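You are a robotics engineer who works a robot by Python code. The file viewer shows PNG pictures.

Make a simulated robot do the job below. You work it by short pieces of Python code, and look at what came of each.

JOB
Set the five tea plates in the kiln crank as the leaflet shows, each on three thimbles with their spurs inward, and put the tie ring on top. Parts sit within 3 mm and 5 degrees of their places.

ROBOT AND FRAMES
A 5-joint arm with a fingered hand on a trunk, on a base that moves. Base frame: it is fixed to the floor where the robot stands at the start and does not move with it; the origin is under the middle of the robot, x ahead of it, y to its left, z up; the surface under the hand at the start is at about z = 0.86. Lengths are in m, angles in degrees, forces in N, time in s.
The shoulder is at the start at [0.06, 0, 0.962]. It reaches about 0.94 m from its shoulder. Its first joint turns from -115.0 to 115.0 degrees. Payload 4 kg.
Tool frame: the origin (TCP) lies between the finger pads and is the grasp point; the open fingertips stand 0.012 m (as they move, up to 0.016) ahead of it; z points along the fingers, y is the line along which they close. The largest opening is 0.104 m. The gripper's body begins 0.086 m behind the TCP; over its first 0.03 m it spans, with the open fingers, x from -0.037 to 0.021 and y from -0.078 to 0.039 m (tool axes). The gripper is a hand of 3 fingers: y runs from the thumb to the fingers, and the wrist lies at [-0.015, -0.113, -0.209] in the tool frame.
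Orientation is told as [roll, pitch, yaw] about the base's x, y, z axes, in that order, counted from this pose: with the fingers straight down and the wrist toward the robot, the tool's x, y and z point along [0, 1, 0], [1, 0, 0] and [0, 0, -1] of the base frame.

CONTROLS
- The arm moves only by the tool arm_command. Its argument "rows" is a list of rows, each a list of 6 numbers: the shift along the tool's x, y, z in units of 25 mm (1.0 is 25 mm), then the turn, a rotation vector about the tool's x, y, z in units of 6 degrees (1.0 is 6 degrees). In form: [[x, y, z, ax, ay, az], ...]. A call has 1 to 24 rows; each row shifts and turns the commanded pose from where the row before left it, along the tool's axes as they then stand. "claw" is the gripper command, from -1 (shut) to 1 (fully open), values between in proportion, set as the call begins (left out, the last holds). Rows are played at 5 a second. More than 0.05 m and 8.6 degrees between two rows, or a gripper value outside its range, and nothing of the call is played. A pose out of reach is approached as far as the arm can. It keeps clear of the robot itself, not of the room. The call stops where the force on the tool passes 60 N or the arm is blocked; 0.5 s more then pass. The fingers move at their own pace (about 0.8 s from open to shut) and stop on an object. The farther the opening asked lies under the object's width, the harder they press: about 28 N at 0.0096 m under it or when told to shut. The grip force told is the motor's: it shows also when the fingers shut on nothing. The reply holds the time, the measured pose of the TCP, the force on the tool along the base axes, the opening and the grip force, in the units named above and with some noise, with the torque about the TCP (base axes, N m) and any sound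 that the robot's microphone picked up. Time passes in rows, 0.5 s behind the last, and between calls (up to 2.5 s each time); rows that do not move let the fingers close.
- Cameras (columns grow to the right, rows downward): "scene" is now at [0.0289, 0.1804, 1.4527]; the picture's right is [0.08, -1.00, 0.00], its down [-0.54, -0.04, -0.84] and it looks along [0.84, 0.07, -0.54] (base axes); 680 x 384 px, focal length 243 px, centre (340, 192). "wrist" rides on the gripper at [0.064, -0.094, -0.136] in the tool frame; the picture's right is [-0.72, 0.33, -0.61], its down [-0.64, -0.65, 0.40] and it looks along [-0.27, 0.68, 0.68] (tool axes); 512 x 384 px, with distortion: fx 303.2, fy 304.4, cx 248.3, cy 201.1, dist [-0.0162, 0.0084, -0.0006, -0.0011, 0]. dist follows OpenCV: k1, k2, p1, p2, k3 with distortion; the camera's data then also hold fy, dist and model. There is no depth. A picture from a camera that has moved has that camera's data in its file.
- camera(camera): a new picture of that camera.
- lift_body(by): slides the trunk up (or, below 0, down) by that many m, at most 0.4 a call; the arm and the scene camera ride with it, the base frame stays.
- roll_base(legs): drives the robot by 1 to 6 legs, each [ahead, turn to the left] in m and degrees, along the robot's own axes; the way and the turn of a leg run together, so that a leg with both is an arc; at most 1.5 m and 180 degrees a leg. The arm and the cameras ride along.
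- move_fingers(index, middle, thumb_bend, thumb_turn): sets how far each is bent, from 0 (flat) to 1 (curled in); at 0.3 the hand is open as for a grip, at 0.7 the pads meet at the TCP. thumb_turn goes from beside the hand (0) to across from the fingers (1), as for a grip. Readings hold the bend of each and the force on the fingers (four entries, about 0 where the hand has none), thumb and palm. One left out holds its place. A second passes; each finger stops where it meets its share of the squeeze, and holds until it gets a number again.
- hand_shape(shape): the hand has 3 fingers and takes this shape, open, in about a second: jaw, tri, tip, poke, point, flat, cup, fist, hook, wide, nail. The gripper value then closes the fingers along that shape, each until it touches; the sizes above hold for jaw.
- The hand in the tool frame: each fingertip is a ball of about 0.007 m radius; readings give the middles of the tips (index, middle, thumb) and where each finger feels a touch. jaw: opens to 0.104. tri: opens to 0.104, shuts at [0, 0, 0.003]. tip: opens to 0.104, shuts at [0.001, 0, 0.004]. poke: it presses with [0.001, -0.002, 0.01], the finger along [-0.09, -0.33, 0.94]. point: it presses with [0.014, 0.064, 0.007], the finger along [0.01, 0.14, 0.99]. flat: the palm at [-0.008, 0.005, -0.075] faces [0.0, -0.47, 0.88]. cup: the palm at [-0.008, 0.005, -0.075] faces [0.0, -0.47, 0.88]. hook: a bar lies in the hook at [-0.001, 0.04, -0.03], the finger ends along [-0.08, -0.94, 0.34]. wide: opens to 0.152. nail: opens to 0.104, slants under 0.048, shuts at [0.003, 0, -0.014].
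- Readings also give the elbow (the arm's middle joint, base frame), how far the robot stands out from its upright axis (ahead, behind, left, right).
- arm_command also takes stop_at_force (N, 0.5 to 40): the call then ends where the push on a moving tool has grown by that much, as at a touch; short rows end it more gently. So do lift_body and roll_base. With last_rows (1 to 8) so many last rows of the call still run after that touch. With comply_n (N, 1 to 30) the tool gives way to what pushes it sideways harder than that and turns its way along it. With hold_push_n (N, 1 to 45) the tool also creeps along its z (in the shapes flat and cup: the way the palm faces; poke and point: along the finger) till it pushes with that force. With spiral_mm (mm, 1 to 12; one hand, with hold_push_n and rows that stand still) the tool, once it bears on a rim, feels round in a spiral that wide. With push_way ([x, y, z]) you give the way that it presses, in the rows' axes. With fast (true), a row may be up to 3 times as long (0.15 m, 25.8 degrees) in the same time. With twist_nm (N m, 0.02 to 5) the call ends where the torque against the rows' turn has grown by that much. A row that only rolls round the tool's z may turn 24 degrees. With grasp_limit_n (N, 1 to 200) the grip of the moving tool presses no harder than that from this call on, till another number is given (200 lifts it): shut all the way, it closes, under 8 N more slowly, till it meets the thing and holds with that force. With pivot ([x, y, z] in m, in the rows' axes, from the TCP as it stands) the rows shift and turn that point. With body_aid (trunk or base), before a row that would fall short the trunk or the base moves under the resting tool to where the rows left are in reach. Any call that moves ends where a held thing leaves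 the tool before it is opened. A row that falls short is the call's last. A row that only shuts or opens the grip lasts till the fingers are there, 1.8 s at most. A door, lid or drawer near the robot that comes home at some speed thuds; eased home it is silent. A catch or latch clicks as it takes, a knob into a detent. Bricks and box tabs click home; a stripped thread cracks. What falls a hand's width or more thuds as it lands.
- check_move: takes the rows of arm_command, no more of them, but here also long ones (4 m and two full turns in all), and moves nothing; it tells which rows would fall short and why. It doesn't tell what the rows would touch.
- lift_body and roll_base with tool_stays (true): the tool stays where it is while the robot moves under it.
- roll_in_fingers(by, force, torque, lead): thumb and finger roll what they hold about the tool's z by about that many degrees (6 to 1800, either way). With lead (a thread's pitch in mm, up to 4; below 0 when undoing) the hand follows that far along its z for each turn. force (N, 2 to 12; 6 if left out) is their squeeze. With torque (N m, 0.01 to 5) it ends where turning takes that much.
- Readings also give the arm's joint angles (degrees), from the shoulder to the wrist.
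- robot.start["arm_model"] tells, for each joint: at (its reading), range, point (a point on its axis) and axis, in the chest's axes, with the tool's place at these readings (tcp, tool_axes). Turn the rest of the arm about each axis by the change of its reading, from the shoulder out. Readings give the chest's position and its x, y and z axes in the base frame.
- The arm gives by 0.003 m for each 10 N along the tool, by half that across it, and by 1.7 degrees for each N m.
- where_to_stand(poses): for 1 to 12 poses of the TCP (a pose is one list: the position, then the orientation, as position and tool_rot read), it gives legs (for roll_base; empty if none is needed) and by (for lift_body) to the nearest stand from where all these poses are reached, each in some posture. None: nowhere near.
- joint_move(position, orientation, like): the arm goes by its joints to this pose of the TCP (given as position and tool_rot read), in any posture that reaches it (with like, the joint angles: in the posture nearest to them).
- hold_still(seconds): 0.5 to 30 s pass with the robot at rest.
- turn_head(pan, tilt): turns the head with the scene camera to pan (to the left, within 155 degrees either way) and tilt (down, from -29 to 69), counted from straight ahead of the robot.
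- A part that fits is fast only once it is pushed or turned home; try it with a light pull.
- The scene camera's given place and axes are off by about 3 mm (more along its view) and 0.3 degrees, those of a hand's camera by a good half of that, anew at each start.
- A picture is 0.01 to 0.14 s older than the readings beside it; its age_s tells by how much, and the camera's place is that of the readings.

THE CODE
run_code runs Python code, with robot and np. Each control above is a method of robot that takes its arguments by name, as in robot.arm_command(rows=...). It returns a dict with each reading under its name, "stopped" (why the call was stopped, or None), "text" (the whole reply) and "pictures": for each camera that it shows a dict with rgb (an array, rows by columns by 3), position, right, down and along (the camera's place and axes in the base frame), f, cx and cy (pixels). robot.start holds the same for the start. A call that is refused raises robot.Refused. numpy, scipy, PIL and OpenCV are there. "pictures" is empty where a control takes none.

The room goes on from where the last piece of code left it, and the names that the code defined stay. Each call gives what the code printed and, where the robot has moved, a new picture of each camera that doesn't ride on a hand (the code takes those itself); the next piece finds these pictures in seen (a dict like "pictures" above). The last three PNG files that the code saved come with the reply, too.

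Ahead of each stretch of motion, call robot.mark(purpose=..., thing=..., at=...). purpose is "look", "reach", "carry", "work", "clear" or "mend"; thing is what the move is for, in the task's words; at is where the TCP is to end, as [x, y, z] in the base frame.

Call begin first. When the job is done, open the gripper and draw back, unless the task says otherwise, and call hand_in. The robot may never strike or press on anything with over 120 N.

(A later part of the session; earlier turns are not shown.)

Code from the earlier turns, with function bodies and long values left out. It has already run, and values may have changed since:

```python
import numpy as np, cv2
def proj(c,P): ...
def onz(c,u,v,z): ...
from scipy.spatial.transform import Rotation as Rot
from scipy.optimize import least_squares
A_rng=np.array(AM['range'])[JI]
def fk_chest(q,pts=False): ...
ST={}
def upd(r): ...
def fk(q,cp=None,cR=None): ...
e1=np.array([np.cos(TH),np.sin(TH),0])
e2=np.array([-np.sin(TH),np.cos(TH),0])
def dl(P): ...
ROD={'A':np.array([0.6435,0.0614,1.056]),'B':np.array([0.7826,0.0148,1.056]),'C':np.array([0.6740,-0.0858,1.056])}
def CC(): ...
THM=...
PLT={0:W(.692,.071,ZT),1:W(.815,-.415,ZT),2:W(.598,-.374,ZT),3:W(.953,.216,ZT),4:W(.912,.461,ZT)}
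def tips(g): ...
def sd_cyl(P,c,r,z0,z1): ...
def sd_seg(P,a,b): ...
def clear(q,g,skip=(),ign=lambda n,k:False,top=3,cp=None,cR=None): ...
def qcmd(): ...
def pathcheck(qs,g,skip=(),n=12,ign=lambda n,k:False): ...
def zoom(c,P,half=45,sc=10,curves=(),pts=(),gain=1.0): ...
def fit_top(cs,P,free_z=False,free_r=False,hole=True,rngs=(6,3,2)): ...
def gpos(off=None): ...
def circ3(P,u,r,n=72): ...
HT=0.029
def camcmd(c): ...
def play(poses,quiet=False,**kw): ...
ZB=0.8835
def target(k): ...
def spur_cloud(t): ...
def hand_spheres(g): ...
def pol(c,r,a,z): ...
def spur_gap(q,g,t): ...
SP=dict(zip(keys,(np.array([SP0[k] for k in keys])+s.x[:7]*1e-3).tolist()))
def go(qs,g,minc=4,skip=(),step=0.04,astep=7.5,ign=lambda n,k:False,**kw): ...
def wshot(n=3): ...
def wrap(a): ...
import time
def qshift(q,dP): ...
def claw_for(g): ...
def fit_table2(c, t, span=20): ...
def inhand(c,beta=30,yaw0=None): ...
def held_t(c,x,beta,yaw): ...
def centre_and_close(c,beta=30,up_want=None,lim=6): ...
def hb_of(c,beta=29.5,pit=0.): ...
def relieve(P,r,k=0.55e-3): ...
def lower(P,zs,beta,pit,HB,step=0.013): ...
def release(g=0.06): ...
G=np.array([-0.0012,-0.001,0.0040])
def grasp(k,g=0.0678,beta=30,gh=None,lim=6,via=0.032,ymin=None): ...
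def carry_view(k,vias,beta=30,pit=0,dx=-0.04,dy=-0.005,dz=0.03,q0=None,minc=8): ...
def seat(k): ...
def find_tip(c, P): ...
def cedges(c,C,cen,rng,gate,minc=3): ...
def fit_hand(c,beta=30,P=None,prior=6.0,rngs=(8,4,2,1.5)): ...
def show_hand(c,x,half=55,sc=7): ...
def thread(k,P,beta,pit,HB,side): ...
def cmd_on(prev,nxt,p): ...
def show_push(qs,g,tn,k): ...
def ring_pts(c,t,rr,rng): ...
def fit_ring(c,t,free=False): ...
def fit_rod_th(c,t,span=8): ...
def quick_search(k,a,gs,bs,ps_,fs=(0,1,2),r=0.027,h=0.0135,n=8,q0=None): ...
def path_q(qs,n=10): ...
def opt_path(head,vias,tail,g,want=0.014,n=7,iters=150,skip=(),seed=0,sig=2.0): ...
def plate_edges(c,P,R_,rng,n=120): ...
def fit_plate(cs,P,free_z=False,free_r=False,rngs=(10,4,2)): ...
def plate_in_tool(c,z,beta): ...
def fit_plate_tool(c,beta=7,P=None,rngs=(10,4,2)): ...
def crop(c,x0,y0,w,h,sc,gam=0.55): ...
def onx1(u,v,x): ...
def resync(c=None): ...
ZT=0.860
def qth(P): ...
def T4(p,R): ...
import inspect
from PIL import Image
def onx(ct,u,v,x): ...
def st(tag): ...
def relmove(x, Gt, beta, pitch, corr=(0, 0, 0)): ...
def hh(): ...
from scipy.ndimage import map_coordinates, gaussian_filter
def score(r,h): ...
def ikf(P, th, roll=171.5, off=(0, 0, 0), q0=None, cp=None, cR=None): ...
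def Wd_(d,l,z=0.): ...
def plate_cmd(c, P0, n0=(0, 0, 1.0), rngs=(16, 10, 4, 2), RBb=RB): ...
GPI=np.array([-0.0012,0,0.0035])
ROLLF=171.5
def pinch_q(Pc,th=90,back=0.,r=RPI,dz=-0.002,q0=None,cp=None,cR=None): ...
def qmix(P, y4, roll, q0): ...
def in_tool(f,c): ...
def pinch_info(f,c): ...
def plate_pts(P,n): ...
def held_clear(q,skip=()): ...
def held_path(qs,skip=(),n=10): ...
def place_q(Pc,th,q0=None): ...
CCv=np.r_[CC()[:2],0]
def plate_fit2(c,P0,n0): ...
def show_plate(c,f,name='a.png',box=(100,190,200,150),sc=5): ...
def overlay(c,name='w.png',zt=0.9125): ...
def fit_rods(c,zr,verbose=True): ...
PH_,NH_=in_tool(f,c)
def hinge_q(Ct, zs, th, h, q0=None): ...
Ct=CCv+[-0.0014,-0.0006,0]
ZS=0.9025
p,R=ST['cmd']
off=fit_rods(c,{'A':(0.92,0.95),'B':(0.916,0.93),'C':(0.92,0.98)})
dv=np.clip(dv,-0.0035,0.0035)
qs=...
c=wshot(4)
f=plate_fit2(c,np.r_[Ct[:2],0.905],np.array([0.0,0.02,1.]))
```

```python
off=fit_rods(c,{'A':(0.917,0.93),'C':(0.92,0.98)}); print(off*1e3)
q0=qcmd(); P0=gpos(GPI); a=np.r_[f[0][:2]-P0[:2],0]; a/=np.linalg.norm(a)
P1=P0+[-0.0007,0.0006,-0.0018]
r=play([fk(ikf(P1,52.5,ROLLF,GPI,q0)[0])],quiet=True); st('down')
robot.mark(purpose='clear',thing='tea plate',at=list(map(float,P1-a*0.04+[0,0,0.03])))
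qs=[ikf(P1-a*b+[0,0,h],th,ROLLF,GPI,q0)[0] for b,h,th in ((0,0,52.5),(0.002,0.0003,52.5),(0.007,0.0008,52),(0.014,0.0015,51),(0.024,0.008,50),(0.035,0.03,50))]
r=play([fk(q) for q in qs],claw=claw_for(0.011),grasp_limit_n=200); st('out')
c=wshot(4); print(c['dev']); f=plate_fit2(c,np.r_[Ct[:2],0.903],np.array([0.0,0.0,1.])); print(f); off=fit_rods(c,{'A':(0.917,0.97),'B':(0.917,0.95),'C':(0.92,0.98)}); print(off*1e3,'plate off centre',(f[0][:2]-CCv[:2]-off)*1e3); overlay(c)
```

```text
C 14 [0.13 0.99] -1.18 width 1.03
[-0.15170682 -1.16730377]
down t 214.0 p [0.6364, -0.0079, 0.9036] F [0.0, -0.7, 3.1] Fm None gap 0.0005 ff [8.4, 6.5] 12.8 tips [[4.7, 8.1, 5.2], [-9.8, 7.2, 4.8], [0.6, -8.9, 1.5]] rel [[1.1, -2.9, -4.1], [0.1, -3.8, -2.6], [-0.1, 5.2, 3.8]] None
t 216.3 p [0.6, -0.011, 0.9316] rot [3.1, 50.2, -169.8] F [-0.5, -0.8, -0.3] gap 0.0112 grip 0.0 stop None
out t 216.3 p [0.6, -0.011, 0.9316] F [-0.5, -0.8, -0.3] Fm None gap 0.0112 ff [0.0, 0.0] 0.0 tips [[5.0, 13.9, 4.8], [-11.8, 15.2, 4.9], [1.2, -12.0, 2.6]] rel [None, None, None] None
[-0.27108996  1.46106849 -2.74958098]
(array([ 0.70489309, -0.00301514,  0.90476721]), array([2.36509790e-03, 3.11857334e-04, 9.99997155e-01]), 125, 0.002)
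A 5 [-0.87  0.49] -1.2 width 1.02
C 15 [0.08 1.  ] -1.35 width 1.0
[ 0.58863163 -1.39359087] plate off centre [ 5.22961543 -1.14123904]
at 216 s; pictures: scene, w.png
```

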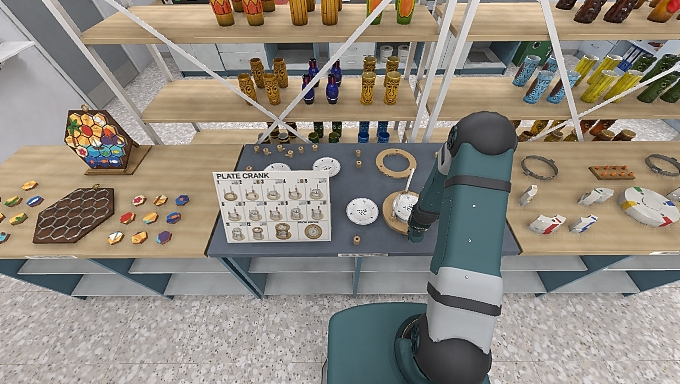

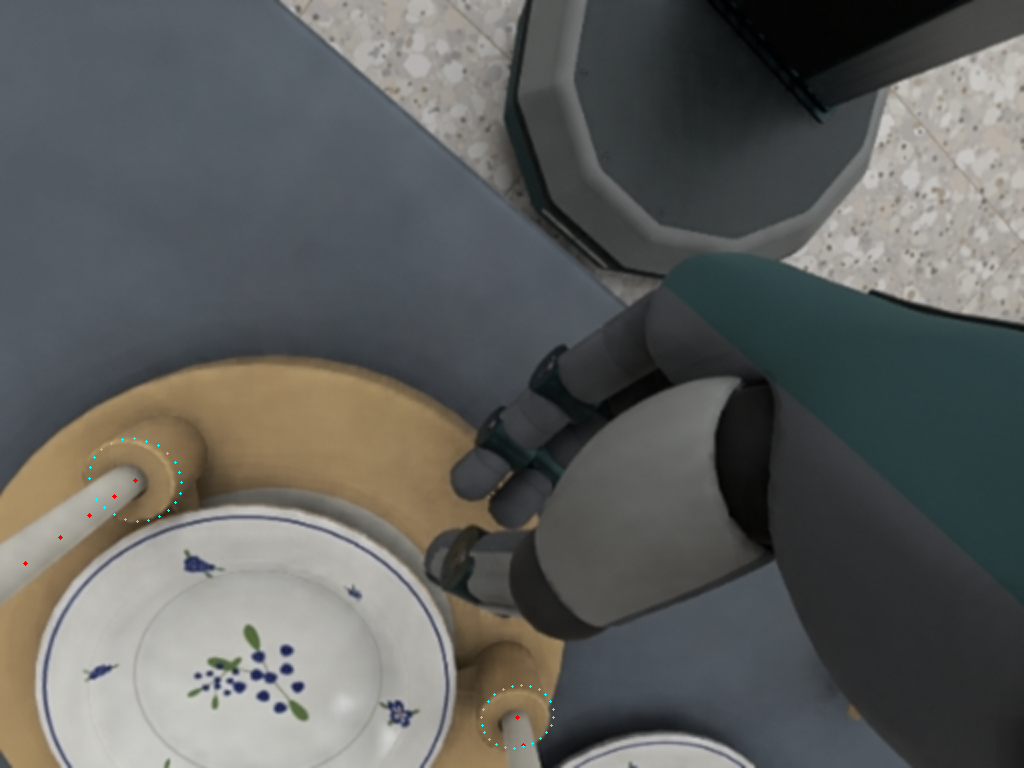

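```python
Pp1=f[0].copy(); off1=off.copy(); dirn=np.r_[CCv[:2]+off1-Pp1[:2],0]; dist=np.linalg.norm(dirn); dirn/=dist; print(dist,np.degrees(np.arctan2(dirn[1],dirn[0])))
PLT[2]=np.r_[Pp1[:2],Pp1[2]-0.0176]
ign=lambda n,k:k=='pl2'
for g in (0.0,0.03,0.058,0.1035):
    T=tips(g); fm=(T[0]+T[1])/2
    for th in (20,25,30,35):
        for roll in (171.5,160,145):
            q,e=ikf(Pp1+dirn*0.040+[0,0,0.002],th,roll,fm,ST['q']); p,R=fk(q); Tw=p+T@R.T
            print(g,th,roll,q.round(0),round(e,1),clear(q,g,ign=ign,top=2),(Tw[:,2]-Pp1[2]).round(4))
```

```text
0.005352691292973789 167.68955749910555
0.0 20 171.5 [ 11.  64.  80.  53. 172.] 0.0 [(15.7, 'rodA', 'roll'), (15.9, 'base', 'i0')] [0.0016 0.0024 0.0081]
0.0 20 160 [ 11.  63.  82.  50. 160.] 0.0 [(15.5, 'base', 'i0'), (18.3, 'rodA', 'roll')] [0.0012 0.0028 0.0084]
0.0 20 145 [ 12.  62.  86.  45. 145.] 0.0 [(15.3, 'base', 'i0'), (23.0, 'rodA', 'roll')] [0.001  0.003  0.0094]
0.0 25 171.5 [ 11.  62.  86.  45. 172.] 0.0 [(9.5, 'rodA', 'roll'), (16.0, 'base', 'i0')] [0.0017 0.0023 0.0093]
0.0 25 160 [ 11.  61.  87.  42. 160.] 0.0 [(12.3, 'rodA', 'roll'), (15.7, 'base', 'i0')] [0.0015 0.0025 0.0096]
0.0 25 145 [ 12.  59.  91.  36. 145.] 0.0 [(15.7, 'base', 'i0'), (17.8, 'rodA', 'roll')] [0.0014 0.0026 0.0105]
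0.0 30 171.5 [ 11.  59.  91.  36. 172.] 0.0 [(3.5, 'rodA', 'roll'), (16.1, 'base', 'i0')] [0.0019 0.0021 0.0104]
0.0 30 160 [ 11.  59.  93.  34. 160.] 0.0 [(10.7, 'rodA', 'roll'), (16.0, 'base', 'i0')] [0.0017 0.0023 0.0107]
0.0 30 145 [ 12.  57.  96.  28. 145.] 0.0 [(16.1, 'base', 'i0'), (17.4, 'rodA', 'roll')] [0.0019 0.0021 0.0115]
0.0 35 171.5 [ 11.  57.  96.  28. 172.] 0.0 [(5.0, 'rodA', 'roll'), (16.2, 'base', 'i0')] [0.002  0.002  0.0115]
0.0 35 160 [ 11.  57.  98.  26. 160.] 0.0 [(8.9, 'rodA', 'roll'), (16.0, 'base', 'm1')] [0.002  0.002  0.0118]
0.0 35 145 [ 12.  56. 101.  20. 145.] 0.0 [(14.7, 'base', 'm1'), (19.6, 'rodA', 'roll')] [0.0023 0.0017 0.0124]
0.03 20 171.5 [ 10.  65.  76.  56. 172.] 0.0 [(16.0, 'base', 'i0'), (22.5, 'sp1', 'm0')] [0.0017 0.0023 0.0193]
0.03 20 160 [ 11.  64.  78.  53. 160.] 0.0 [(15.6, 'base', 'i0'), (22.8, 'sp1', 'm0')] [0.0013 0.0027 0.0207]
0.03 20 145 [ 11.  62.  83.  47. 145.] 0.0 [(15.4, 'base', 'i0'), (23.6, 'sp1', 'm0')] [0.0011 0.0029 0.024 ]
0.03 25 171.5 [ 10.  62.  82.  47. 172.] 0.0 [(16.1, 'base', 'i0'), (17.3, 'rodA', 'roll')] [0.0018 0.0022 0.0229]
0.03 25 160 [ 11.  61.  84.  45. 160.] 0.0 [(15.8, 'base', 'i0'), (17.7, 'rodA', 'roll')] [0.0016 0.0024 0.0242]
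0.03 25 145 [ 11.  59.  89.  39. 145.] 0.0 [(15.8, 'base', 'i0'), (18.6, 'rodA', 'roll')] [0.0015 0.0025 0.027 ]
0.03 30 171.5 [ 10.  60.  88.  39. 172.] 0.0 [(11.7, 'rodA', 'roll'), (16.2, 'base', 'i0')] [0.0019 0.0021 0.0264]
0.03 30 160 [ 11.  59.  90.  36. 160.] 0.0 [(11.9, 'rodA', 'roll'), (16.0, 'base', 'i0')] [0.0018 0.0022 0.0275]
0.03 30 145 [ 11.  57.  94.  30. 145.] 0.0 [(13.7, 'rodA', 'roll'), (16.2, 'base', 'i0')] [0.0019 0.0021 0.0299]
0.03 35 171.5 [ 10.  57.  94.  31. 172.] 0.0 [(6.2, 'rodA', 'roll'), (16.3, 'base', 'i0')] [0.002  0.002  0.0298]
0.03 35 160 [ 11.  57.  96.  28. 160.] 0.0 [(9.8, 'rodA', 'roll'), (16.3, 'base', 'm0')] [0.002  0.002  0.0306]
0.03 35 145 [ 11.  55.  99.  22. 145.] 0.0 [(14.4, 'rodA', 'roll'), (16.0, 'base', 'm0')] [0.0023 0.0017 0.0326]
0.058 20 171.5 [ 10.  67.  72.  58. 172.] 0.0 [(16.1, 'base', 'i0'), (22.4, 'sp1', 'm0')] [0.0018 0.0022 0.0285]
0.058 20 160 [ 10.  65.  75.  55. 160.] 0.0 [(15.7, 'base', 'i0'), (22.7, 'sp1', 'm0')] [0.0014 0.0026 0.0307]
0.058 20 145 [ 11.  62.  80.  49. 145.] 0.0 [(15.5, 'base', 'i0'), (23.7, 'sp1', 'm0')] [0.0012 0.0028 0.036 ]
0.058 25 171.5 [ 10.  63.  79.  49. 172.] 0.0 [(16.2, 'base', 'i0'), (22.4, 'sp1', 'm0')] [0.0019 0.0021 0.0342]
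0.058 25 160 [ 10.  62.  82.  47. 160.] 0.0 [(15.9, 'base', 'i0'), (22.7, 'sp1', 'm0')] [0.0017 0.0023 0.0362]
0.058 25 145 [ 11.  59.  87.  40. 145.] 0.0 [(15.9, 'base', 'i0'), (21.3, 'rodA', 'roll')] [0.0016 0.0024 0.0408]
0.058 30 171.5 [ 10.  60.  86.  41. 172.] 0.0 [(16.2, 'base', 'm0'), (18.8, 'rodA', 'roll')] [0.002  0.002  0.0397]
0.058 30 160 [ 10.  59.  88.  38. 160.] 0.0 [(16.2, 'base', 'i0'), (17.6, 'rodA', 'roll')] [0.0019 0.0021 0.0414]
0.058 30 145 [ 11.  57.  93.  32. 145.] 0.0 [(16.2, 'base', 'm0'), (16.3, 'rodA', 'roll')] [0.002  0.002  0.0452]
0.058 35 171.5 [ 10.  57.  92.  33. 172.] 0.0 [(13.8, 'rodA', 'roll'), (16.1, 'base', 'm0')] [0.0021 0.0019 0.0449]
0.058 35 160 [ 10.  57.  94.  30. 160.] 0.0 [(13.5, 'rodA', 'roll'), (16.1, 'base', 'm0')] [0.0021 0.0019 0.0463]
0.058 35 145 [ 11.  55.  98.  24. 145.] 0.0 [(13.5, 'rodA', 'roll'), (15.8, 'base', 'm0')] [0.0024 0.0016 0.0493]
0.1035 20 171.5 [ 10.  69.  66.  62. 172.] 0.0 [(-2.5, 'rodB', 't0'), (15.5, 'base', 'm0')] [0.0027 0.0013 0.0446]
0.1035 20 160 [ 10.  67.  69.  59. 160.] 0.0 [(13.3, 'rodB', 't0'), (16.0, 'base', 'm0')] [0.0023 0.0017 0.0483]
0.1035 20 145 [ 10.  63.  76.  52. 145.] 0.0 [(16.2, 'base', 'm0'), (23.3, 'sp1', 'm0')] [0.0021 0.0019 0.0569]
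0.1035 25 171.5 [ 10.  65.  74.  53. 172.] 0.0 [(1.5, 'rodB', 't0'), (15.4, 'base', 'm0')] [0.0029 0.0011 0.0539]
0.1035 25 160 [ 10.  63.  77.  51. 160.] 0.0 [(15.7, 'base', 'm0'), (16.0, 'rodB', 't0')] [0.0026 0.0014 0.0572]
0.1035 25 145 [ 10.  60.  83.  44. 145.] 0.0 [(15.7, 'base', 'm0'), (23.1, 'sp1', 'm0')] [0.0025 0.0015 0.0646]
0.1035 30 171.5 [ 10.  61.  81.  45. 172.] 0.0 [(6.3, 'rodB', 't0'), (15.3, 'base', 'm0')] [0.003  0.001  0.0629]
0.1035 30 160 [ 10.  60.  84.  42. 160.] 0.0 [(15.4, 'base', 'm0'), (19.7, 'rodB', 't0')] [0.0028 0.0012 0.0656]
0.1035 30 145 [ 10.  57.  90.  35. 145.] 0.0 [(15.3, 'base', 'm0'), (23.0, 'sp1', 'm0')] [0.003  0.001  0.0718]
0.1035 35 171.5 [ 10.  58.  88.  36. 172.] 0.0 [(12.0, 'rodB', 't0'), (15.2, 'base', 'm0')] [0.0031 0.0009 0.0713]
0.1035 35 160 [ 10.  57.  90.  34. 160.] 0.0 [(15.2, 'base', 'm0'), (22.0, 'sp1', 'm0')] [0.0031 0.0009 0.0736]
0.1035 35 145 [ 10.  54.  95.  27. 145.] 0.0 [(14.9, 'base', 'm0'), (18.1, 'rodA', 'palm')] [0.0034 0.0006 0.0784]
at 216 s; pictures: none, as the robot has not moved
```

```python
g=0.058; T=tips(g); fm=(T[0]+T[1])/2
def nq(r_,h,th=25): 
    q,e=ikf(Pp1+dirn*r_+[0,0,h],th,ROLLF,fm,ST['q']); assert e<1; return q
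robot.mark(purpose='mend',thing='tea plate',at=list(map(float,fk(nq(0.045,0.0025))[0])))
qs=[nq(0.075,0.03,37),nq(0.045,0.026,27),nq(0.034,0.012),nq(0.034,0.003)]
print(pathcheck([qcmd()]+qs,g,ign=ign),pathcheck([qcmd()]+qs[:3],g))
r=go(qs,g,minc=8,ign=ign,step=0.02,claw=claw_for(g)); st('in')
c=wshot(4); print(c['dev']); f=plate_fit2(c,Pp1,np.array([0.0,0.0,1.])); print(f); pinch_info(f,c); off=fit_rods(c,{'A':(0.917,0.97),'B':(0.917,0.95),'C':(0.92,0.98)}); print(off*1e3,'plate off centre',(f[0][:2]-CCv[:2]-off)*1e3); overlay(c)
```

```text
[(13.6, 'base', 'm0'), (17.1, 'rodA', 'palm'), (25.1, 'sp1', 'm0'), (29.9, 'th1', 'm0')] [(6.5, 'pl2', 'i0'), (13.6, 'base', 'm0'), (17.1, 'rodA', 'palm'), (28.5, 'sp1', 'm0')]
clear [(13.6, 'base', 'm0'), (17.1, 'rodA', 'palm'), (25.1, 'sp1', 'm0'), (29.9, 'th1', 'm0')]
t 218.5 p [0.7025, 0.0073, 0.9261] rot [-2.0, 25.5, -171.0] F [-0.4, 0.2, -0.7] gap 0.0568 grip 0.2 stop None
in t 218.5 p [0.7025, 0.0073, 0.9261] F [-0.4, 0.2, -0.7] Fm None gap 0.0568 ff [0.0, 0.0] 0.1 tips [[6.5, 36.5, 4.4], [-11.0, 36.1, 3.9], [-0.4, -36.9, 3.0]] rel [None, None, None] None
[-0.04785423  1.30916739 -1.59374343]
(array([ 0.70413306, -0.0020494 ,  0.90452566]), array([0.00604683, 0.00392801, 0.999974  ]), 130, 0.001)
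plate in tool [ 9.4  9.1 20.1] n [-0.033 -0.435 -0.9  ] tips (r,h) [(31.6, 2.3), (37.3, 3.5), (35.1, 35.7)] tilt 0.4 [0.006 0.004 1.   ]
Traceback (most recent call last):
  File "code133", line 8, in <module>
    c=wshot(4); print(c['dev']); f=plate_fit2(c,Pp1,np.array([0.0,0.0,1.])); print(f); pinch_info(f,c); off=fit_rods(c,{'A':(0.917,0.97),'B':(0.917,0.95),'C':(0.92,0.98)}); print(off*1e3,'plate off centre',(f[0][:2]-CCv[:2]-off)*1e3); overlay(c)
                                                                                                            ~~~~~~~~^^^^^^^^^^^^^^^^^^^^^^^^^^^^^^^^^^^^^^^^^^^^^^^^^^^^^^^
  File "code127", line 20, in fit_rods
    A=np.array(A);B=np.array(B); return np.linalg.solve(A.T@A+0.002*np.eye(2),A.T@B)
                                        ~~~~~~~~~~~~~~~^^^^^^^^^^^^^^^^^^^^^^^^^^^^^
ValueError: solve: Input operand 1 does not have enough dimensions (has 0, gufunc core with signature (m,m),(m,n)->(m,n) requires 2)
at 219 s; pictures: scene
```

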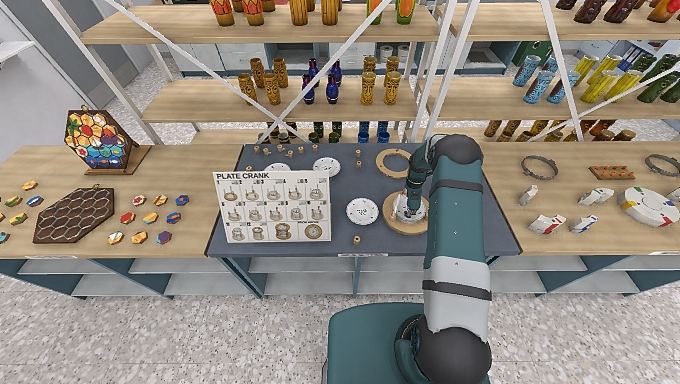

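```python
overlay(c); Wz=c; fz=f
```

```text
at 219 s; pictures: w.png
```

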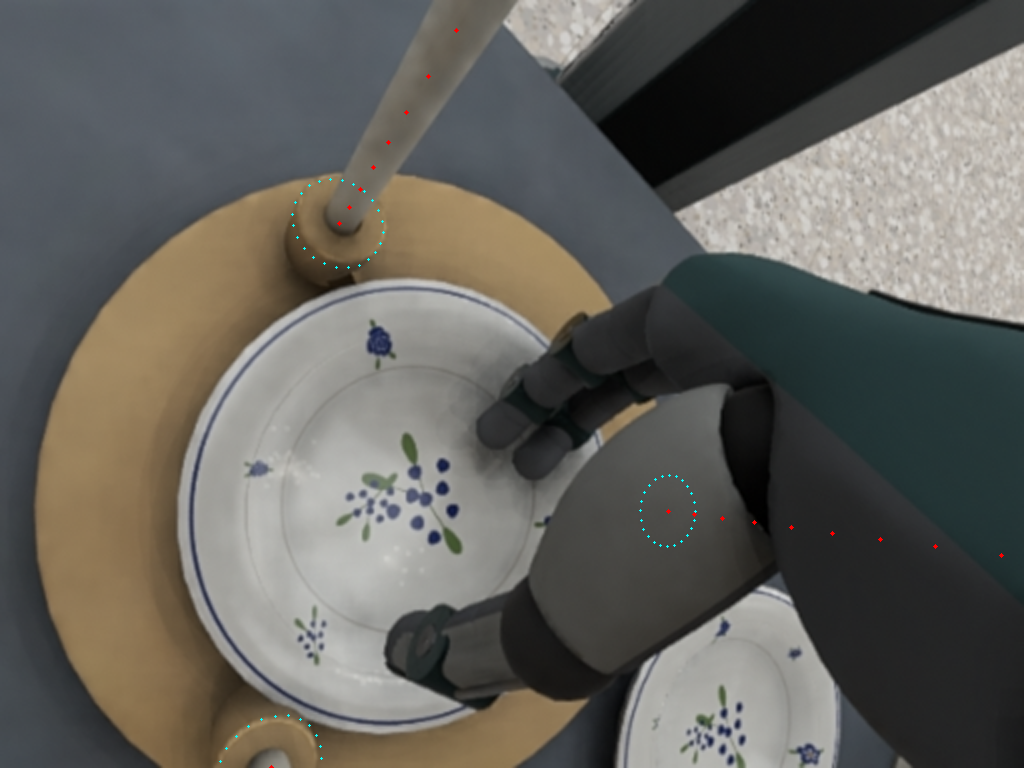

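```python
def fit_base(c,free_r=True,zb=0.8825,R0=0.116,P0=None):
    cc=camcmd(c); o=np.array(cc['position']); im=c['rgb'].astype(float); L=im[...,0]-im[...,2]; x=np.r_[CC()[:2] if P0 is None else P0,R0]
    for rng in (8,3):
        C=circ3(np.r_[x[:2],zb],np.array([0,0,1.]),x[2],240); rad=(C-np.r_[x[:2],zb])/x[2]; ok=((C-o)*rad).sum(1)>0.02
        uv=proj(cc,C); uo=proj(cc,C+0.002*rad); E=[]
        for p,p2 in zip(uv[ok],uo[ok]):
            d=(p2-p)/np.linalg.norm(p2-p); s=np.arange(-rng-3,rng+3.01,0.25); X=p+s[:,None]*d
            if X.min()<1 or X[:,0].max()>510 or X[:,1].max()>382: continue
            v=map_coordinates(L,X.T[::-1],order=1)
            if v[:4].mean()<30 or v[-4:].mean()>-4 or v[-4:].mean()<-32: continue
            g=np.gradient(gaussian_filter(map_coordinates(im[...,0],X.T[::-1],order=1),2)); E.append(X[np.argmin(g)])
        X=np.array([onz(cc,*e,zb) for e in E])
        s_=least_squares(lambda y:np.r_[(np.hypot(X[:,0]-y[0],X[:,1]-y[1])-y[2])*1e3,(y[2]-R0)*(30 if free_r else 1e5)],x,loss='cauchy',f_scale=0.3,x_scale=1e-3); x=s_.x
    a=np.degrees(np.arctan2(X[:,1]-x[1],X[:,0]-x[0]))
    return (x[:2]-CC()[:2])*1e3,x[2],len(E),np.median(np.abs(s_.fun)).round(2),np.histogram(a,8,(-180,180))[0]
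print(fit_base(Wz),fit_base(Wz,False))
cc=camcmd(Wz); Image.fromarray(zoom(cc,np.array([[ROD['C'][0],ROD['C'][1]+0.005,0.905]]),35,12,curves=[circ3(np.r_[ROD['C'][:2],z],np.array([0,0,1.]),0.013,40) for z in (0.9125,0.8835)],gain=1.4)).save('a.png')
```

```text
(array([-1.13312085, -0.55153873]), np.float64(0.11067842252209219), 120, np.float64(0.08), array([31, 21, 30, 28,  0,  9,  0,  1])) (array([1.82551338, 4.65011882]), np.float64(0.11599992604909938), 69, np.float64(0.58), array([29, 22, 18,  0,  0,  0,  0,  0]))
at 219 s; pictures: a.png
```

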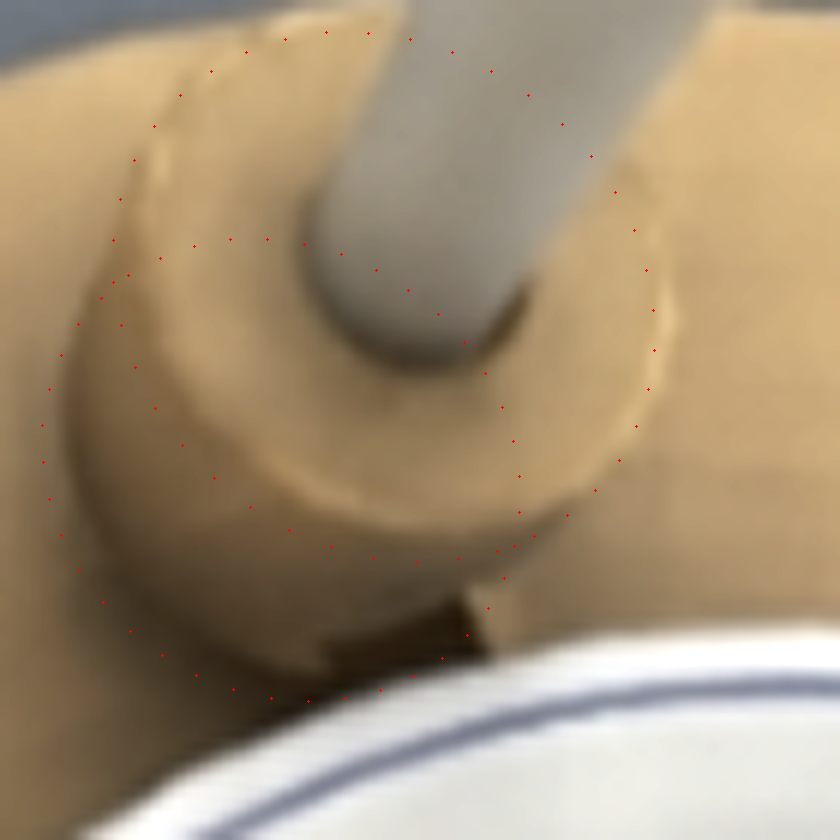

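```python
def plate_off(c,P0=None):
    f=plate_fit2(c,np.r_[CC()[:2],0.9045] if P0 is None else P0,np.array([0,0,1.])); b=fit_base(c,R0=0.1107); e=(f[0][:2]-CC()[:2])*1e3-b[0]
    print('plate',f[0].round(4),'tilt',np.degrees(np.arccos(f[1][2])).round(1),f[2:],'base',b[0].round(1),round(b[1],4),b[2],'OFF',e.round(1)); return f,e
f,e=plate_off(Wz); d_=-np.r_[e,0]/np.linalg.norm(e); q0=qcmd()
r=play([fk(qshift(q0,d_*s)) for s in (0.003,0.006,0.0085,0.0105)]); st('drawn')
c=wshot(4); f,e=plate_off(c); pinch_info(f,c)
```

```text
plate [ 0.7041 -0.002   0.9045] tilt 0.5 (130, 0.001) base [-1.1 -0.6] 0.1107 120 OFF [ 6.2 -1. ]
t 219.6 p [0.6939, 0.0098, 0.9259] rot [-1.9, 25.7, -170.9] F [0.5, -0.4, -0.1] gap 0.0563 grip 0.1 stop None
drawn t 219.6 p [0.6939, 0.0098, 0.9259] F [0.5, -0.4, -0.1] Fm None gap 0.0563 ff [0.0, 0.4] 0.1 tips [[6.5, 36.5, 4.4], [-10.9, 35.1, 3.6], [-0.4, -36.9, 3.0]] rel [None, [-4.9, 6.7, 4.3], None] None
plate [ 0.7029 -0.0023  0.9038] tilt 0.3 (135, 0.003) base [-2.  -1.1] 0.1103 98 OFF [ 5.8 -0.7]
plate in tool [12.8  1.5 24.4] n [-0.034 -0.432 -0.901] tips (r,h) [(40.7, 3.2), (45.8, 5.1), (28.1, 36.4)] tilt 0.3 [0.003 0.005 1.   ]
at 220 s; pictures: scene
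```

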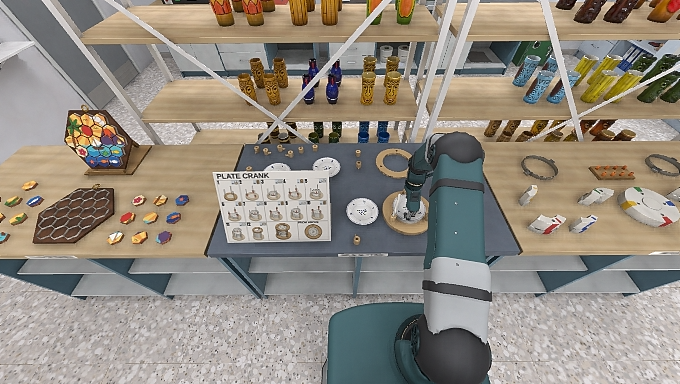

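```python
q0=qcmd(); d_=-np.r_[e,0]/np.linalg.norm(e)
r=play([fk(qshift(q0,d_*s+[0,0,h])) for s,h in ((0.0015,-0.0007),(0.0035,-0.001),(0.0055,-0.001))]); st('drawn')
c=wshot(4); f,e=plate_off(c); pinch_info(f,c)
```

```text
t 220.6 p [0.6875, 0.0092, 0.9261] rot [-1.9, 25.5, -171.0] F [1.2, 0.5, 2.5] gap 0.057 grip 0.2 stop None
drawn t 220.6 p [0.6875, 0.0092, 0.9261] F [1.2, 0.5, 2.5] Fm None gap 0.057 ff [0.0, 2.8] 0.0 tips [[6.5, 36.5, 4.4], [-11.0, 33.3, 4.1], [-0.4, -36.9, 3.0]] rel [None, [-1.9, 7.7, 4.1], None] None
plate [ 6.994e-01 -8.000e-04  9.029e-01] tilt 0.2 (137, 0.003) base [-0.5 -0.9] 0.1099 83 OFF [0.8 0.6]
plate in tool [12.3 -0.3 25.2] n [-0.033 -0.431 -0.902] tips (r,h) [(42.5, 3.0), (45.7, 5.3), (26.1, 36.2)] tilt 0.2 [0.002 0.003 1.   ]
at 221 s; pictures: scene
```

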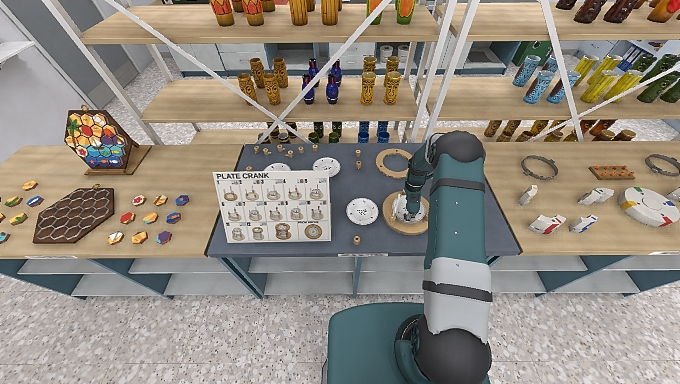

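```python
PLT[2]=np.r_[CC()[:2]+[0.001,0.0003],0.886]
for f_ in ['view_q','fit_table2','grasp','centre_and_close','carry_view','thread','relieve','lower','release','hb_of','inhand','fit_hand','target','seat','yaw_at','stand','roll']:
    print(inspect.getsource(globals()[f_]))
print({k:np.round(v,4).tolist() for k,v in THM.items()})
```

```text
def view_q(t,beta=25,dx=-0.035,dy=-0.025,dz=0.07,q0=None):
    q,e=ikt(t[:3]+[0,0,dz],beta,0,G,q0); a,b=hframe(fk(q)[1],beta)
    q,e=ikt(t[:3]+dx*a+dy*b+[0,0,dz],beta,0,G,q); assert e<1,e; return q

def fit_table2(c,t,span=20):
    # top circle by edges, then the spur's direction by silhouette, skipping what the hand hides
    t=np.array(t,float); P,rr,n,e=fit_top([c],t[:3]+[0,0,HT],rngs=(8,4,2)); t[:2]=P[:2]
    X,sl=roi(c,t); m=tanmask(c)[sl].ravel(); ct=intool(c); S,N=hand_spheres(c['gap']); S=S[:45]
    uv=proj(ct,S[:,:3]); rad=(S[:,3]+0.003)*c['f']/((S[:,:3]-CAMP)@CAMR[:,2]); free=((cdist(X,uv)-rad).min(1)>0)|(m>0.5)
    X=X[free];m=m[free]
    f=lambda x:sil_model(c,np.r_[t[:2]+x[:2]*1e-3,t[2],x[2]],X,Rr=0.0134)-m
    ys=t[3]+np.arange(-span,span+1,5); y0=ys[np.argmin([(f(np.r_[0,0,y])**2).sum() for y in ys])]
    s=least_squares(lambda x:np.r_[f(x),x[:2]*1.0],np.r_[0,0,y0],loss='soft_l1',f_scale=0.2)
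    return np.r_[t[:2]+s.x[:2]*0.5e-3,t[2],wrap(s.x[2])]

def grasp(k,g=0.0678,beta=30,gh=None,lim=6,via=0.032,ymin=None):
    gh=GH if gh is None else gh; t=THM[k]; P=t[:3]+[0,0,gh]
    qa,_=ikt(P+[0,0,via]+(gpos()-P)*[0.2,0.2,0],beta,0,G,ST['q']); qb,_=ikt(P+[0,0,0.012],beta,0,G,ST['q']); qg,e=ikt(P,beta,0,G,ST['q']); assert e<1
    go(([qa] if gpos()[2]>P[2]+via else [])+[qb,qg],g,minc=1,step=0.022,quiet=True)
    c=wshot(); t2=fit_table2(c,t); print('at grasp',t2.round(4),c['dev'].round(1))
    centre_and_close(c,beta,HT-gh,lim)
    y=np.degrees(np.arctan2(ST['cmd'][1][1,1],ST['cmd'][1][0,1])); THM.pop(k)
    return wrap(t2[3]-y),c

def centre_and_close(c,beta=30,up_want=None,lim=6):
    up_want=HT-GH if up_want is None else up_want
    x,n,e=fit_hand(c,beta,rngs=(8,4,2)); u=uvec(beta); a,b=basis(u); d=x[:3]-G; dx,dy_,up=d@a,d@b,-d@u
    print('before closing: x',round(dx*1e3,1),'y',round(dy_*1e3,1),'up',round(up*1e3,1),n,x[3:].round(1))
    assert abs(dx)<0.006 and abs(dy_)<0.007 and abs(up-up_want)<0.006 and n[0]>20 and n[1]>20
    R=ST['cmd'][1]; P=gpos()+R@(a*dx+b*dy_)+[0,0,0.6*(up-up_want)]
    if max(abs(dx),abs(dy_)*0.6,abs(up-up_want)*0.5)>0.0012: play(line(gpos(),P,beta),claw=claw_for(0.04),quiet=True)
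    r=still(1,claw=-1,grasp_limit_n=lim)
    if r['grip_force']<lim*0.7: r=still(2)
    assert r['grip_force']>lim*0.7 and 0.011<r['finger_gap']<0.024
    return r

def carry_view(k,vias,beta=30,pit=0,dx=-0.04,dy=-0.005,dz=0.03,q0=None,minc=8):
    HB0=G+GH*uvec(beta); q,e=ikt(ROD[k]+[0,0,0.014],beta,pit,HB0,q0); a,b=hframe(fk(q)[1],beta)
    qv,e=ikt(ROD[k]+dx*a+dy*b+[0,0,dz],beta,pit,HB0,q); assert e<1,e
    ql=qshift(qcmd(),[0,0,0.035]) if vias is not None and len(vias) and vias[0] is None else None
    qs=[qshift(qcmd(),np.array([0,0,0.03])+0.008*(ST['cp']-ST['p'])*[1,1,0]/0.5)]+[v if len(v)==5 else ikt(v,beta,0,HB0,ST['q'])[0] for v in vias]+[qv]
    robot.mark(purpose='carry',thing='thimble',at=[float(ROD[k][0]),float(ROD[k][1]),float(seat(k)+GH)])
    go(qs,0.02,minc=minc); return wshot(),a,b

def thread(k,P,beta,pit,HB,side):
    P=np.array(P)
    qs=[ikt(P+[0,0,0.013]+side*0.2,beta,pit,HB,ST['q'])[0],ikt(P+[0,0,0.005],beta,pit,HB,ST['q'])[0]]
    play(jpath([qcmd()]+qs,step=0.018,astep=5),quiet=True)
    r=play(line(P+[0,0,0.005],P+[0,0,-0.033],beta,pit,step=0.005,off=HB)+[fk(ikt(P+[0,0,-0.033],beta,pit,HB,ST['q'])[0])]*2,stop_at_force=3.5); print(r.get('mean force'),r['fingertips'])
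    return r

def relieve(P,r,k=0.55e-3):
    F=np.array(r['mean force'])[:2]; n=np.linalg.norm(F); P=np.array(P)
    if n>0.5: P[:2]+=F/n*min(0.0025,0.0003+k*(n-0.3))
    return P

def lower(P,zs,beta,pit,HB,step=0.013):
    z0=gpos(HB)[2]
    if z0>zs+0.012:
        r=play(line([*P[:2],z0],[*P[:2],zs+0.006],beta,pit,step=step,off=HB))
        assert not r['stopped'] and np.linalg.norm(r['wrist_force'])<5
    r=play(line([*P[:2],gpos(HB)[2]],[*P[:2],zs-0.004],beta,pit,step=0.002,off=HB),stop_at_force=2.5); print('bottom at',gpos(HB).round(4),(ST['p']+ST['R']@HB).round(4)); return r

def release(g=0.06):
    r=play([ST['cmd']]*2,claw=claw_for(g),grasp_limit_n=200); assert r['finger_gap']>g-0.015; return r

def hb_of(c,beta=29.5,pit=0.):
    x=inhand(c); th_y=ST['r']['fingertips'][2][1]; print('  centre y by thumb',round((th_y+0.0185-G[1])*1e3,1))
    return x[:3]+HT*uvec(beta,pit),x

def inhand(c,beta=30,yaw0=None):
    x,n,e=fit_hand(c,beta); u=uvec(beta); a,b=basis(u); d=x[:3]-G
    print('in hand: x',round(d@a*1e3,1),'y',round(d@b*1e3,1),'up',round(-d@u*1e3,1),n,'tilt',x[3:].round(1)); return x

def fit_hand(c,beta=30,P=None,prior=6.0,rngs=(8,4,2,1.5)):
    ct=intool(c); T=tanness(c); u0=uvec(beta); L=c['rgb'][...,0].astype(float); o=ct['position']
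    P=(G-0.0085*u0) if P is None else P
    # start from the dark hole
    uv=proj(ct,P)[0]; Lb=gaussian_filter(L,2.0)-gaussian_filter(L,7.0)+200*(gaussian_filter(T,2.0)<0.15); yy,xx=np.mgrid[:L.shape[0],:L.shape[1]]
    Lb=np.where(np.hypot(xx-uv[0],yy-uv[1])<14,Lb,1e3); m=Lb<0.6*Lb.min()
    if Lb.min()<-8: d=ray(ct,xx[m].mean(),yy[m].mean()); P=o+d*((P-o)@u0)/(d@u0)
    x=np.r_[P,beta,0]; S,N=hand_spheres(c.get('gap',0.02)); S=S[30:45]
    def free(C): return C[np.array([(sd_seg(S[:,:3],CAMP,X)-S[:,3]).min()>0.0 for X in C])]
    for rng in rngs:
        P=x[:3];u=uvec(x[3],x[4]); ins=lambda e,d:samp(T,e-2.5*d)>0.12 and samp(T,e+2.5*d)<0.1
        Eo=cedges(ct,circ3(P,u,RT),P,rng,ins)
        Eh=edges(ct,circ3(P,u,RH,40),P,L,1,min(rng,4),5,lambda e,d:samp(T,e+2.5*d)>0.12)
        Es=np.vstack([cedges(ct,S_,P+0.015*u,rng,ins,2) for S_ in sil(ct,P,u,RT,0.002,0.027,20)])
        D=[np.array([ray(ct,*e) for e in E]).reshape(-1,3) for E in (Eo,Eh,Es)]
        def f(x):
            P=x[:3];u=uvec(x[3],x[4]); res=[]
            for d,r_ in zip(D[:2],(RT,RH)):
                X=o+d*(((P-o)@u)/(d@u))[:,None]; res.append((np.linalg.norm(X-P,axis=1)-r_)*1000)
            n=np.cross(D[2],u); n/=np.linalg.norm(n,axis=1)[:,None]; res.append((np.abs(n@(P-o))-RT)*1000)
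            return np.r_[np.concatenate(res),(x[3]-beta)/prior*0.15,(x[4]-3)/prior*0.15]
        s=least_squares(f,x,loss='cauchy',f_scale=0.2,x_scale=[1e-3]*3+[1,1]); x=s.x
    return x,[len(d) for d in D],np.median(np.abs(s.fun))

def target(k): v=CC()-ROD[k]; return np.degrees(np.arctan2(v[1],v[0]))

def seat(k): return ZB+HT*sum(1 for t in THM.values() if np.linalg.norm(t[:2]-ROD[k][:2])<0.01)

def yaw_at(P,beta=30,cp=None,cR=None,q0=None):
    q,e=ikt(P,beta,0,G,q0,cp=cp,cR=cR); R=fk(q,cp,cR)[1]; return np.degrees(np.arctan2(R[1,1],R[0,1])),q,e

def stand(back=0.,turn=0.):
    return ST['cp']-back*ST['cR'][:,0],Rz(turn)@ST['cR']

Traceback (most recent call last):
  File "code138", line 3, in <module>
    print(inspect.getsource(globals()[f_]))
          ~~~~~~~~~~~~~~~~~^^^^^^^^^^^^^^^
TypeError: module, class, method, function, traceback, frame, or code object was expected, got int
at 221 s; pictures: none, as the robot has not moved
```

```python
def drive(legs=None,by=None,**kw):
    pc,Rc=ST['cmd']; cp0,cR0=ST['cp'].copy(),ST['cR'].copy()
    r=upd(robot.roll_base(legs=legs,**kw) if legs is not None else robot.lift_body(by=by,**kw))
    if not kw.get('tool_stays'):
        Q=ST['cR']@cR0.T; ST['cmd']=(ST['cp']+Q@(pc-cp0),Q@Rc)
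    print('base',r['robot x, y, heading'],'shoulder',dl(ST['cp']+0.06*ST['cR'][:,0]),'dev',((ST['p']-ST['cmd'][0])*1e3).round(1),r['stopped']); return r
_p,_R,_J=fk_chest(np.zeros(5),True); print([np.round(j,4) for j in _J],_p.round(4))
S_=_J[1]; _u=_J[2]-_J[1]; _v=_J[3]-_J[2]; L1_=np.hypot(_u[0],_u[2]); L2_=np.hypot(_v[0],_v[2]); A1_=np.degrees(np.arctan2(_u[0],_u[2])); A2_=np.degrees(np.arctan2(_v[0],_v[2]))
WRT=_R.T@(_J[3]-_p); _ax=_R@np.array([0,0.602,0.7986]); Y0_=np.degrees(np.arctan2(_ax[0],-_ax[2])); print(L1_,L2_,A1_,A2_,WRT,Y0_)
_RC={}
def ikc(P,y4,ro,off,cp=None,cR=None):
    # roll axis leaning y4 forward of straight down; closed form
    cp=ST['cp'] if cp is None else cp; cR=ST['cR'] if cR is None else cR; sm=Y0_-y4
    key=(round(y4,3),round(ro,3))
    if key not in _RC: _RC[key]=fk_chest(np.array([0,0,0,sm,ro]))[1]
    v=_RC[key]@(np.array(off)-WRT); X=cR.T@(P-cp)-S_; rho=np.hypot(X[0],X[1]); az=np.arctan2(X[1],X[0])-np.arcsin(v[1]/rho)
    hx=np.sqrt(rho**2-v[1]**2)-v[0]; hz=X[2]-v[2]; D=np.hypot(hx,hz); ce=(D*D-L1_**2-L2_**2)/(2*L1_*L2_)
    if ce>1 or ce<-1: return None
    el=np.arccos(ce); a1=np.degrees(np.arctan2(hx,hz)-np.arctan2(L2_*np.sin(el),L1_+L2_*np.cos(el))); q2=a1-A1_; q3=np.degrees(el)-(A2_-A1_)
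    q=np.array([-np.degrees(az),q2,q3,sm-q2-q3,ro])
    return q if (q>A_rng[:,0]).all() and (q<A_rng[:,1]).all() else None
q=ikc(np.array([0.7,0.05,0.93]),46,44,G); p,R=fk(q); print(q,p+R@G,R.T@[0,0,-1])
import time; t0=time.time(); clear(q,0.05); print(time.time()-t0)
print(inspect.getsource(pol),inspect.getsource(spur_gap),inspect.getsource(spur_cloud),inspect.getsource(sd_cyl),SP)
```

```text
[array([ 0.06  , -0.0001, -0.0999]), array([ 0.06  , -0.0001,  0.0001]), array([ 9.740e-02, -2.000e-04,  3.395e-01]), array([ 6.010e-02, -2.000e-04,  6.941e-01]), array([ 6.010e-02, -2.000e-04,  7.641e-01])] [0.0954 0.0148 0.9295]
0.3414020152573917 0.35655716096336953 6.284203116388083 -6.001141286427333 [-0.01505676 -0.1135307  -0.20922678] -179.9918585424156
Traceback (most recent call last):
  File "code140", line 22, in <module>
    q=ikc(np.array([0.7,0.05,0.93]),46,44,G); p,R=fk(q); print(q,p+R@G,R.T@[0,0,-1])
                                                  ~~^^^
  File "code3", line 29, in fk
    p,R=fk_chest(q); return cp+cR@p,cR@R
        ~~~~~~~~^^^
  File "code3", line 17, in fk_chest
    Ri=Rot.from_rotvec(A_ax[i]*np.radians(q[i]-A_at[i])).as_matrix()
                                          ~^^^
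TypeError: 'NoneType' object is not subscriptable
at 221 s; pictures: none, as the robot has not moved
```

```python
Y0_=180.008; _RC={}
q=ikc(np.array([0.7,0.05,0.93]),46,44,G); p,R=fk(q); print(q,p+R@G,R.T@[0,0,-1])
t0=time.time(); clear(q,0.05); print(time.time()-t0)
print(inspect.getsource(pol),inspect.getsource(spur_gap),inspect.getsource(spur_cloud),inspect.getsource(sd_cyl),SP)
```

```text
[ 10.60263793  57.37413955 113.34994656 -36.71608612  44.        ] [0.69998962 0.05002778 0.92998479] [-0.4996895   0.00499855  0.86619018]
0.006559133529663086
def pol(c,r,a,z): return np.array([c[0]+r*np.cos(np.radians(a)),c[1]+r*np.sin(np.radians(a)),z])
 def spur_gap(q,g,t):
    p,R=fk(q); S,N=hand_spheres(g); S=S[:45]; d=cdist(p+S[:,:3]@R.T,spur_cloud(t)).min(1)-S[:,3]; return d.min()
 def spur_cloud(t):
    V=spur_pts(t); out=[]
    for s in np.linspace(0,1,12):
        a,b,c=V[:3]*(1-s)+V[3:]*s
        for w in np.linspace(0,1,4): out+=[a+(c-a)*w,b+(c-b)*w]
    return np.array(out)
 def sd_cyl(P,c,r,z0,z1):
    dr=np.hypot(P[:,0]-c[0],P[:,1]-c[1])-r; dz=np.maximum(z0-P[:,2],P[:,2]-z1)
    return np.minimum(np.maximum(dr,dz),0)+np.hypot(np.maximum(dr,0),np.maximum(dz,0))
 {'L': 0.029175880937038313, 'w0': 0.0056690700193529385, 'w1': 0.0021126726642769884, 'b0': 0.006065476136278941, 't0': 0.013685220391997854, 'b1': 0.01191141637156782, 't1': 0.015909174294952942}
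at 221 s; pictures: none, as the robot has not moved
```

```python
_HS={}
def hs(g):
    if g not in _HS:
        S,N=hand_spheres(g); _HS[g]=(S,np.array([len(n)==2 for n in N]),N)
    return _HS[g]
def sd_spur_f(P,t):
    a=np.radians(t[3]); d=np.array([np.cos(a),np.sin(a),0]); A=t[:3]+0.013*d+[0,0,0.0098]; B=t[:3]+0.028*d+[0,0,0.014]
    s=np.clip((P-A)@(B-A)/((B-A)@(B-A)),0,1); return np.linalg.norm(P-A-s[:,None]*(B-A),axis=1)-(0.0055-0.003*s)
def fclear(q,g,t,own,stack,cp=None,cR=None,others=()):
    # t: thimble being turned; stack: dict rod->top z of the thimbles on it; returns score and culprit
    cp=ST['cp'] if cp is None else cp; cR=ST['cR'] if cR is None else cR
    p,R,J=fk_chest(q,True); p=cp+cR@p; R=cR@R; J=[cp+cR@j for j in J]; S,fin,N=hs(g)
    X=np.vstack([p+S[:,:3]@R.T,[J[3]+(J[2]-J[3])*s for s in (0.1,0.25,0.4,0.55,0.7,0.85)]]); rad=np.r_[S[:,3],0.057,0.06,0.062,0.065,0.067,0.07]; fin=np.r_[fin,[False]*6]; N=np.r_[N,['fore']*6]
    mine=np.char.startswith(N,'imt'[own]+'0') if own is not None else np.zeros(len(N),bool)
    D={'plate':sd_cyl(X,CC(),0.0705,0.88,t[2]-0.0065),'base':sd_cyl(X,CC(),0.111,0.8,ZB),'table':X[:,2]-ZT,'spur':np.where(mine,1,sd_spur_f(X,t)),'shelf':1.155-X@e1}
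    for k,v in ROD.items():
        D['rod'+k]=sd_cyl(X,v,0.005,ZB,v[2]); D['th'+k]=sd_cyl(X,v,0.013,ZB,stack[k])+0.002*mine
    for i,o_ in enumerate(others): D['osp%d'%i]=sd_spur_f(X,o_)
    d=X@e1; l=X@e2; D['leaflet']=np.hypot(sd_seg(np.c_[d,0*d,X[:,2]],np.array([0.55,0,0.86]),np.array([0.697,0,1.122])),np.maximum(0.183-l,0))-0.004
    best=(1,)
    for k,v in D.items():
        v=(v-rad)*np.where(fin,2,1); i=np.argmin(v)
        if v[i]<best[0]: best=(v[i],k,str(N[i]))
    return best
def push_search(rod,tier,a0,a1,have=(),cp=None,cR=None,gs=(0.03,0.058,0.1035),fs=(0,1,2),rolls=range(-165,172,15),y4s=range(-50,75,10),r=0.0265,h=0.0135,n=6,lead=30):
    zb=ZB+HT*(tier-1); sg=np.sign(a1-a0); stack={k:zb+(HT if k==rod or k in have else 0) for k in ROD}; others=[np.r_[ROD[k][:2],zb,target(k)] for k in have]
    m=max(2,int(abs(a1-a0)/20)+1); A=[(a0,a0-sg*lead)]+[(a,a-sg*21) for a in np.linspace(a0,a1,m+1)[1:]]; A=[A[0],A[-1]]+A[1:-1]; out=[]
    for g in gs:
      for f_ in fs:
        off=tips(g)[f_]
        for ro in rolls:
          for y4 in y4s:
            w=(1,)
            for a,b in A:
                q=ikc(pol(ROD[rod],r,b,zb+h),y4,ro,off,cp,cR)
                if q is None: w=(-1,); break
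                w=min(w,fclear(q,g,np.r_[ROD[rod][:2],zb,a],f_,stack,cp,cR,others))
                if w[0]<0: break
            if w[0]>0: out.append((round(w[0]*1e3,1),g,'imt'[f_],ro,y4,w[1:]))
    out.sort(key=lambda x:-x[0]); print(rod,tier,a0,a1,len(out),'found')
    for o_ in out[:n]: print('  ',o_)
    return out
t0=time.time()
oC=push_search('C',2,-12,72); print(time.time()-t0)
oA=push_search('A',2,0,-48,have=('B','C'))
```

```text
C 2 -12 72 33 found
   (np.float64(7.9), 0.03, 't', 30, 0, ('rodC', 'roll'))
   (np.float64(7.1), 0.1035, 'm', 75, -20, ('thC', 'm1'))
   (np.float64(5.5), 0.058, 't', 120, -40, ('thC', 't1'))
   (np.float64(5.1), 0.1035, 'i', -45, -20, ('spur', 'i1'))
   (np.float64(4.8), 0.03, 'm', 60, -20, ('spur', 'i0'))
   (np.float64(4.3), 0.1035, 't', 0, 20, ('rodC', 'roll'))
2.2976574897766113
A 2 0 -48 93 found
   (np.float64(14.4), 0.058, 't', -105, -40, ('thA', 't1'))
   (np.float64(13.2), 0.058, 'i', -75, -20, ('thA', 'i1'))
   (np.float64(12.8), 0.058, 't', -120, -40, ('thA', 't1'))
   (np.float64(12.5), 0.1035, 'i', -75, -10, ('thA', 'i1'))
   (np.float64(11.9), 0.03, 'i', -75, -20, ('thA', 'i1'))
   (np.float64(11.9), 0.058, 't', -135, -40, ('thA', 't1'))
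at 221 s; pictures: none, as the robot has not moved
```

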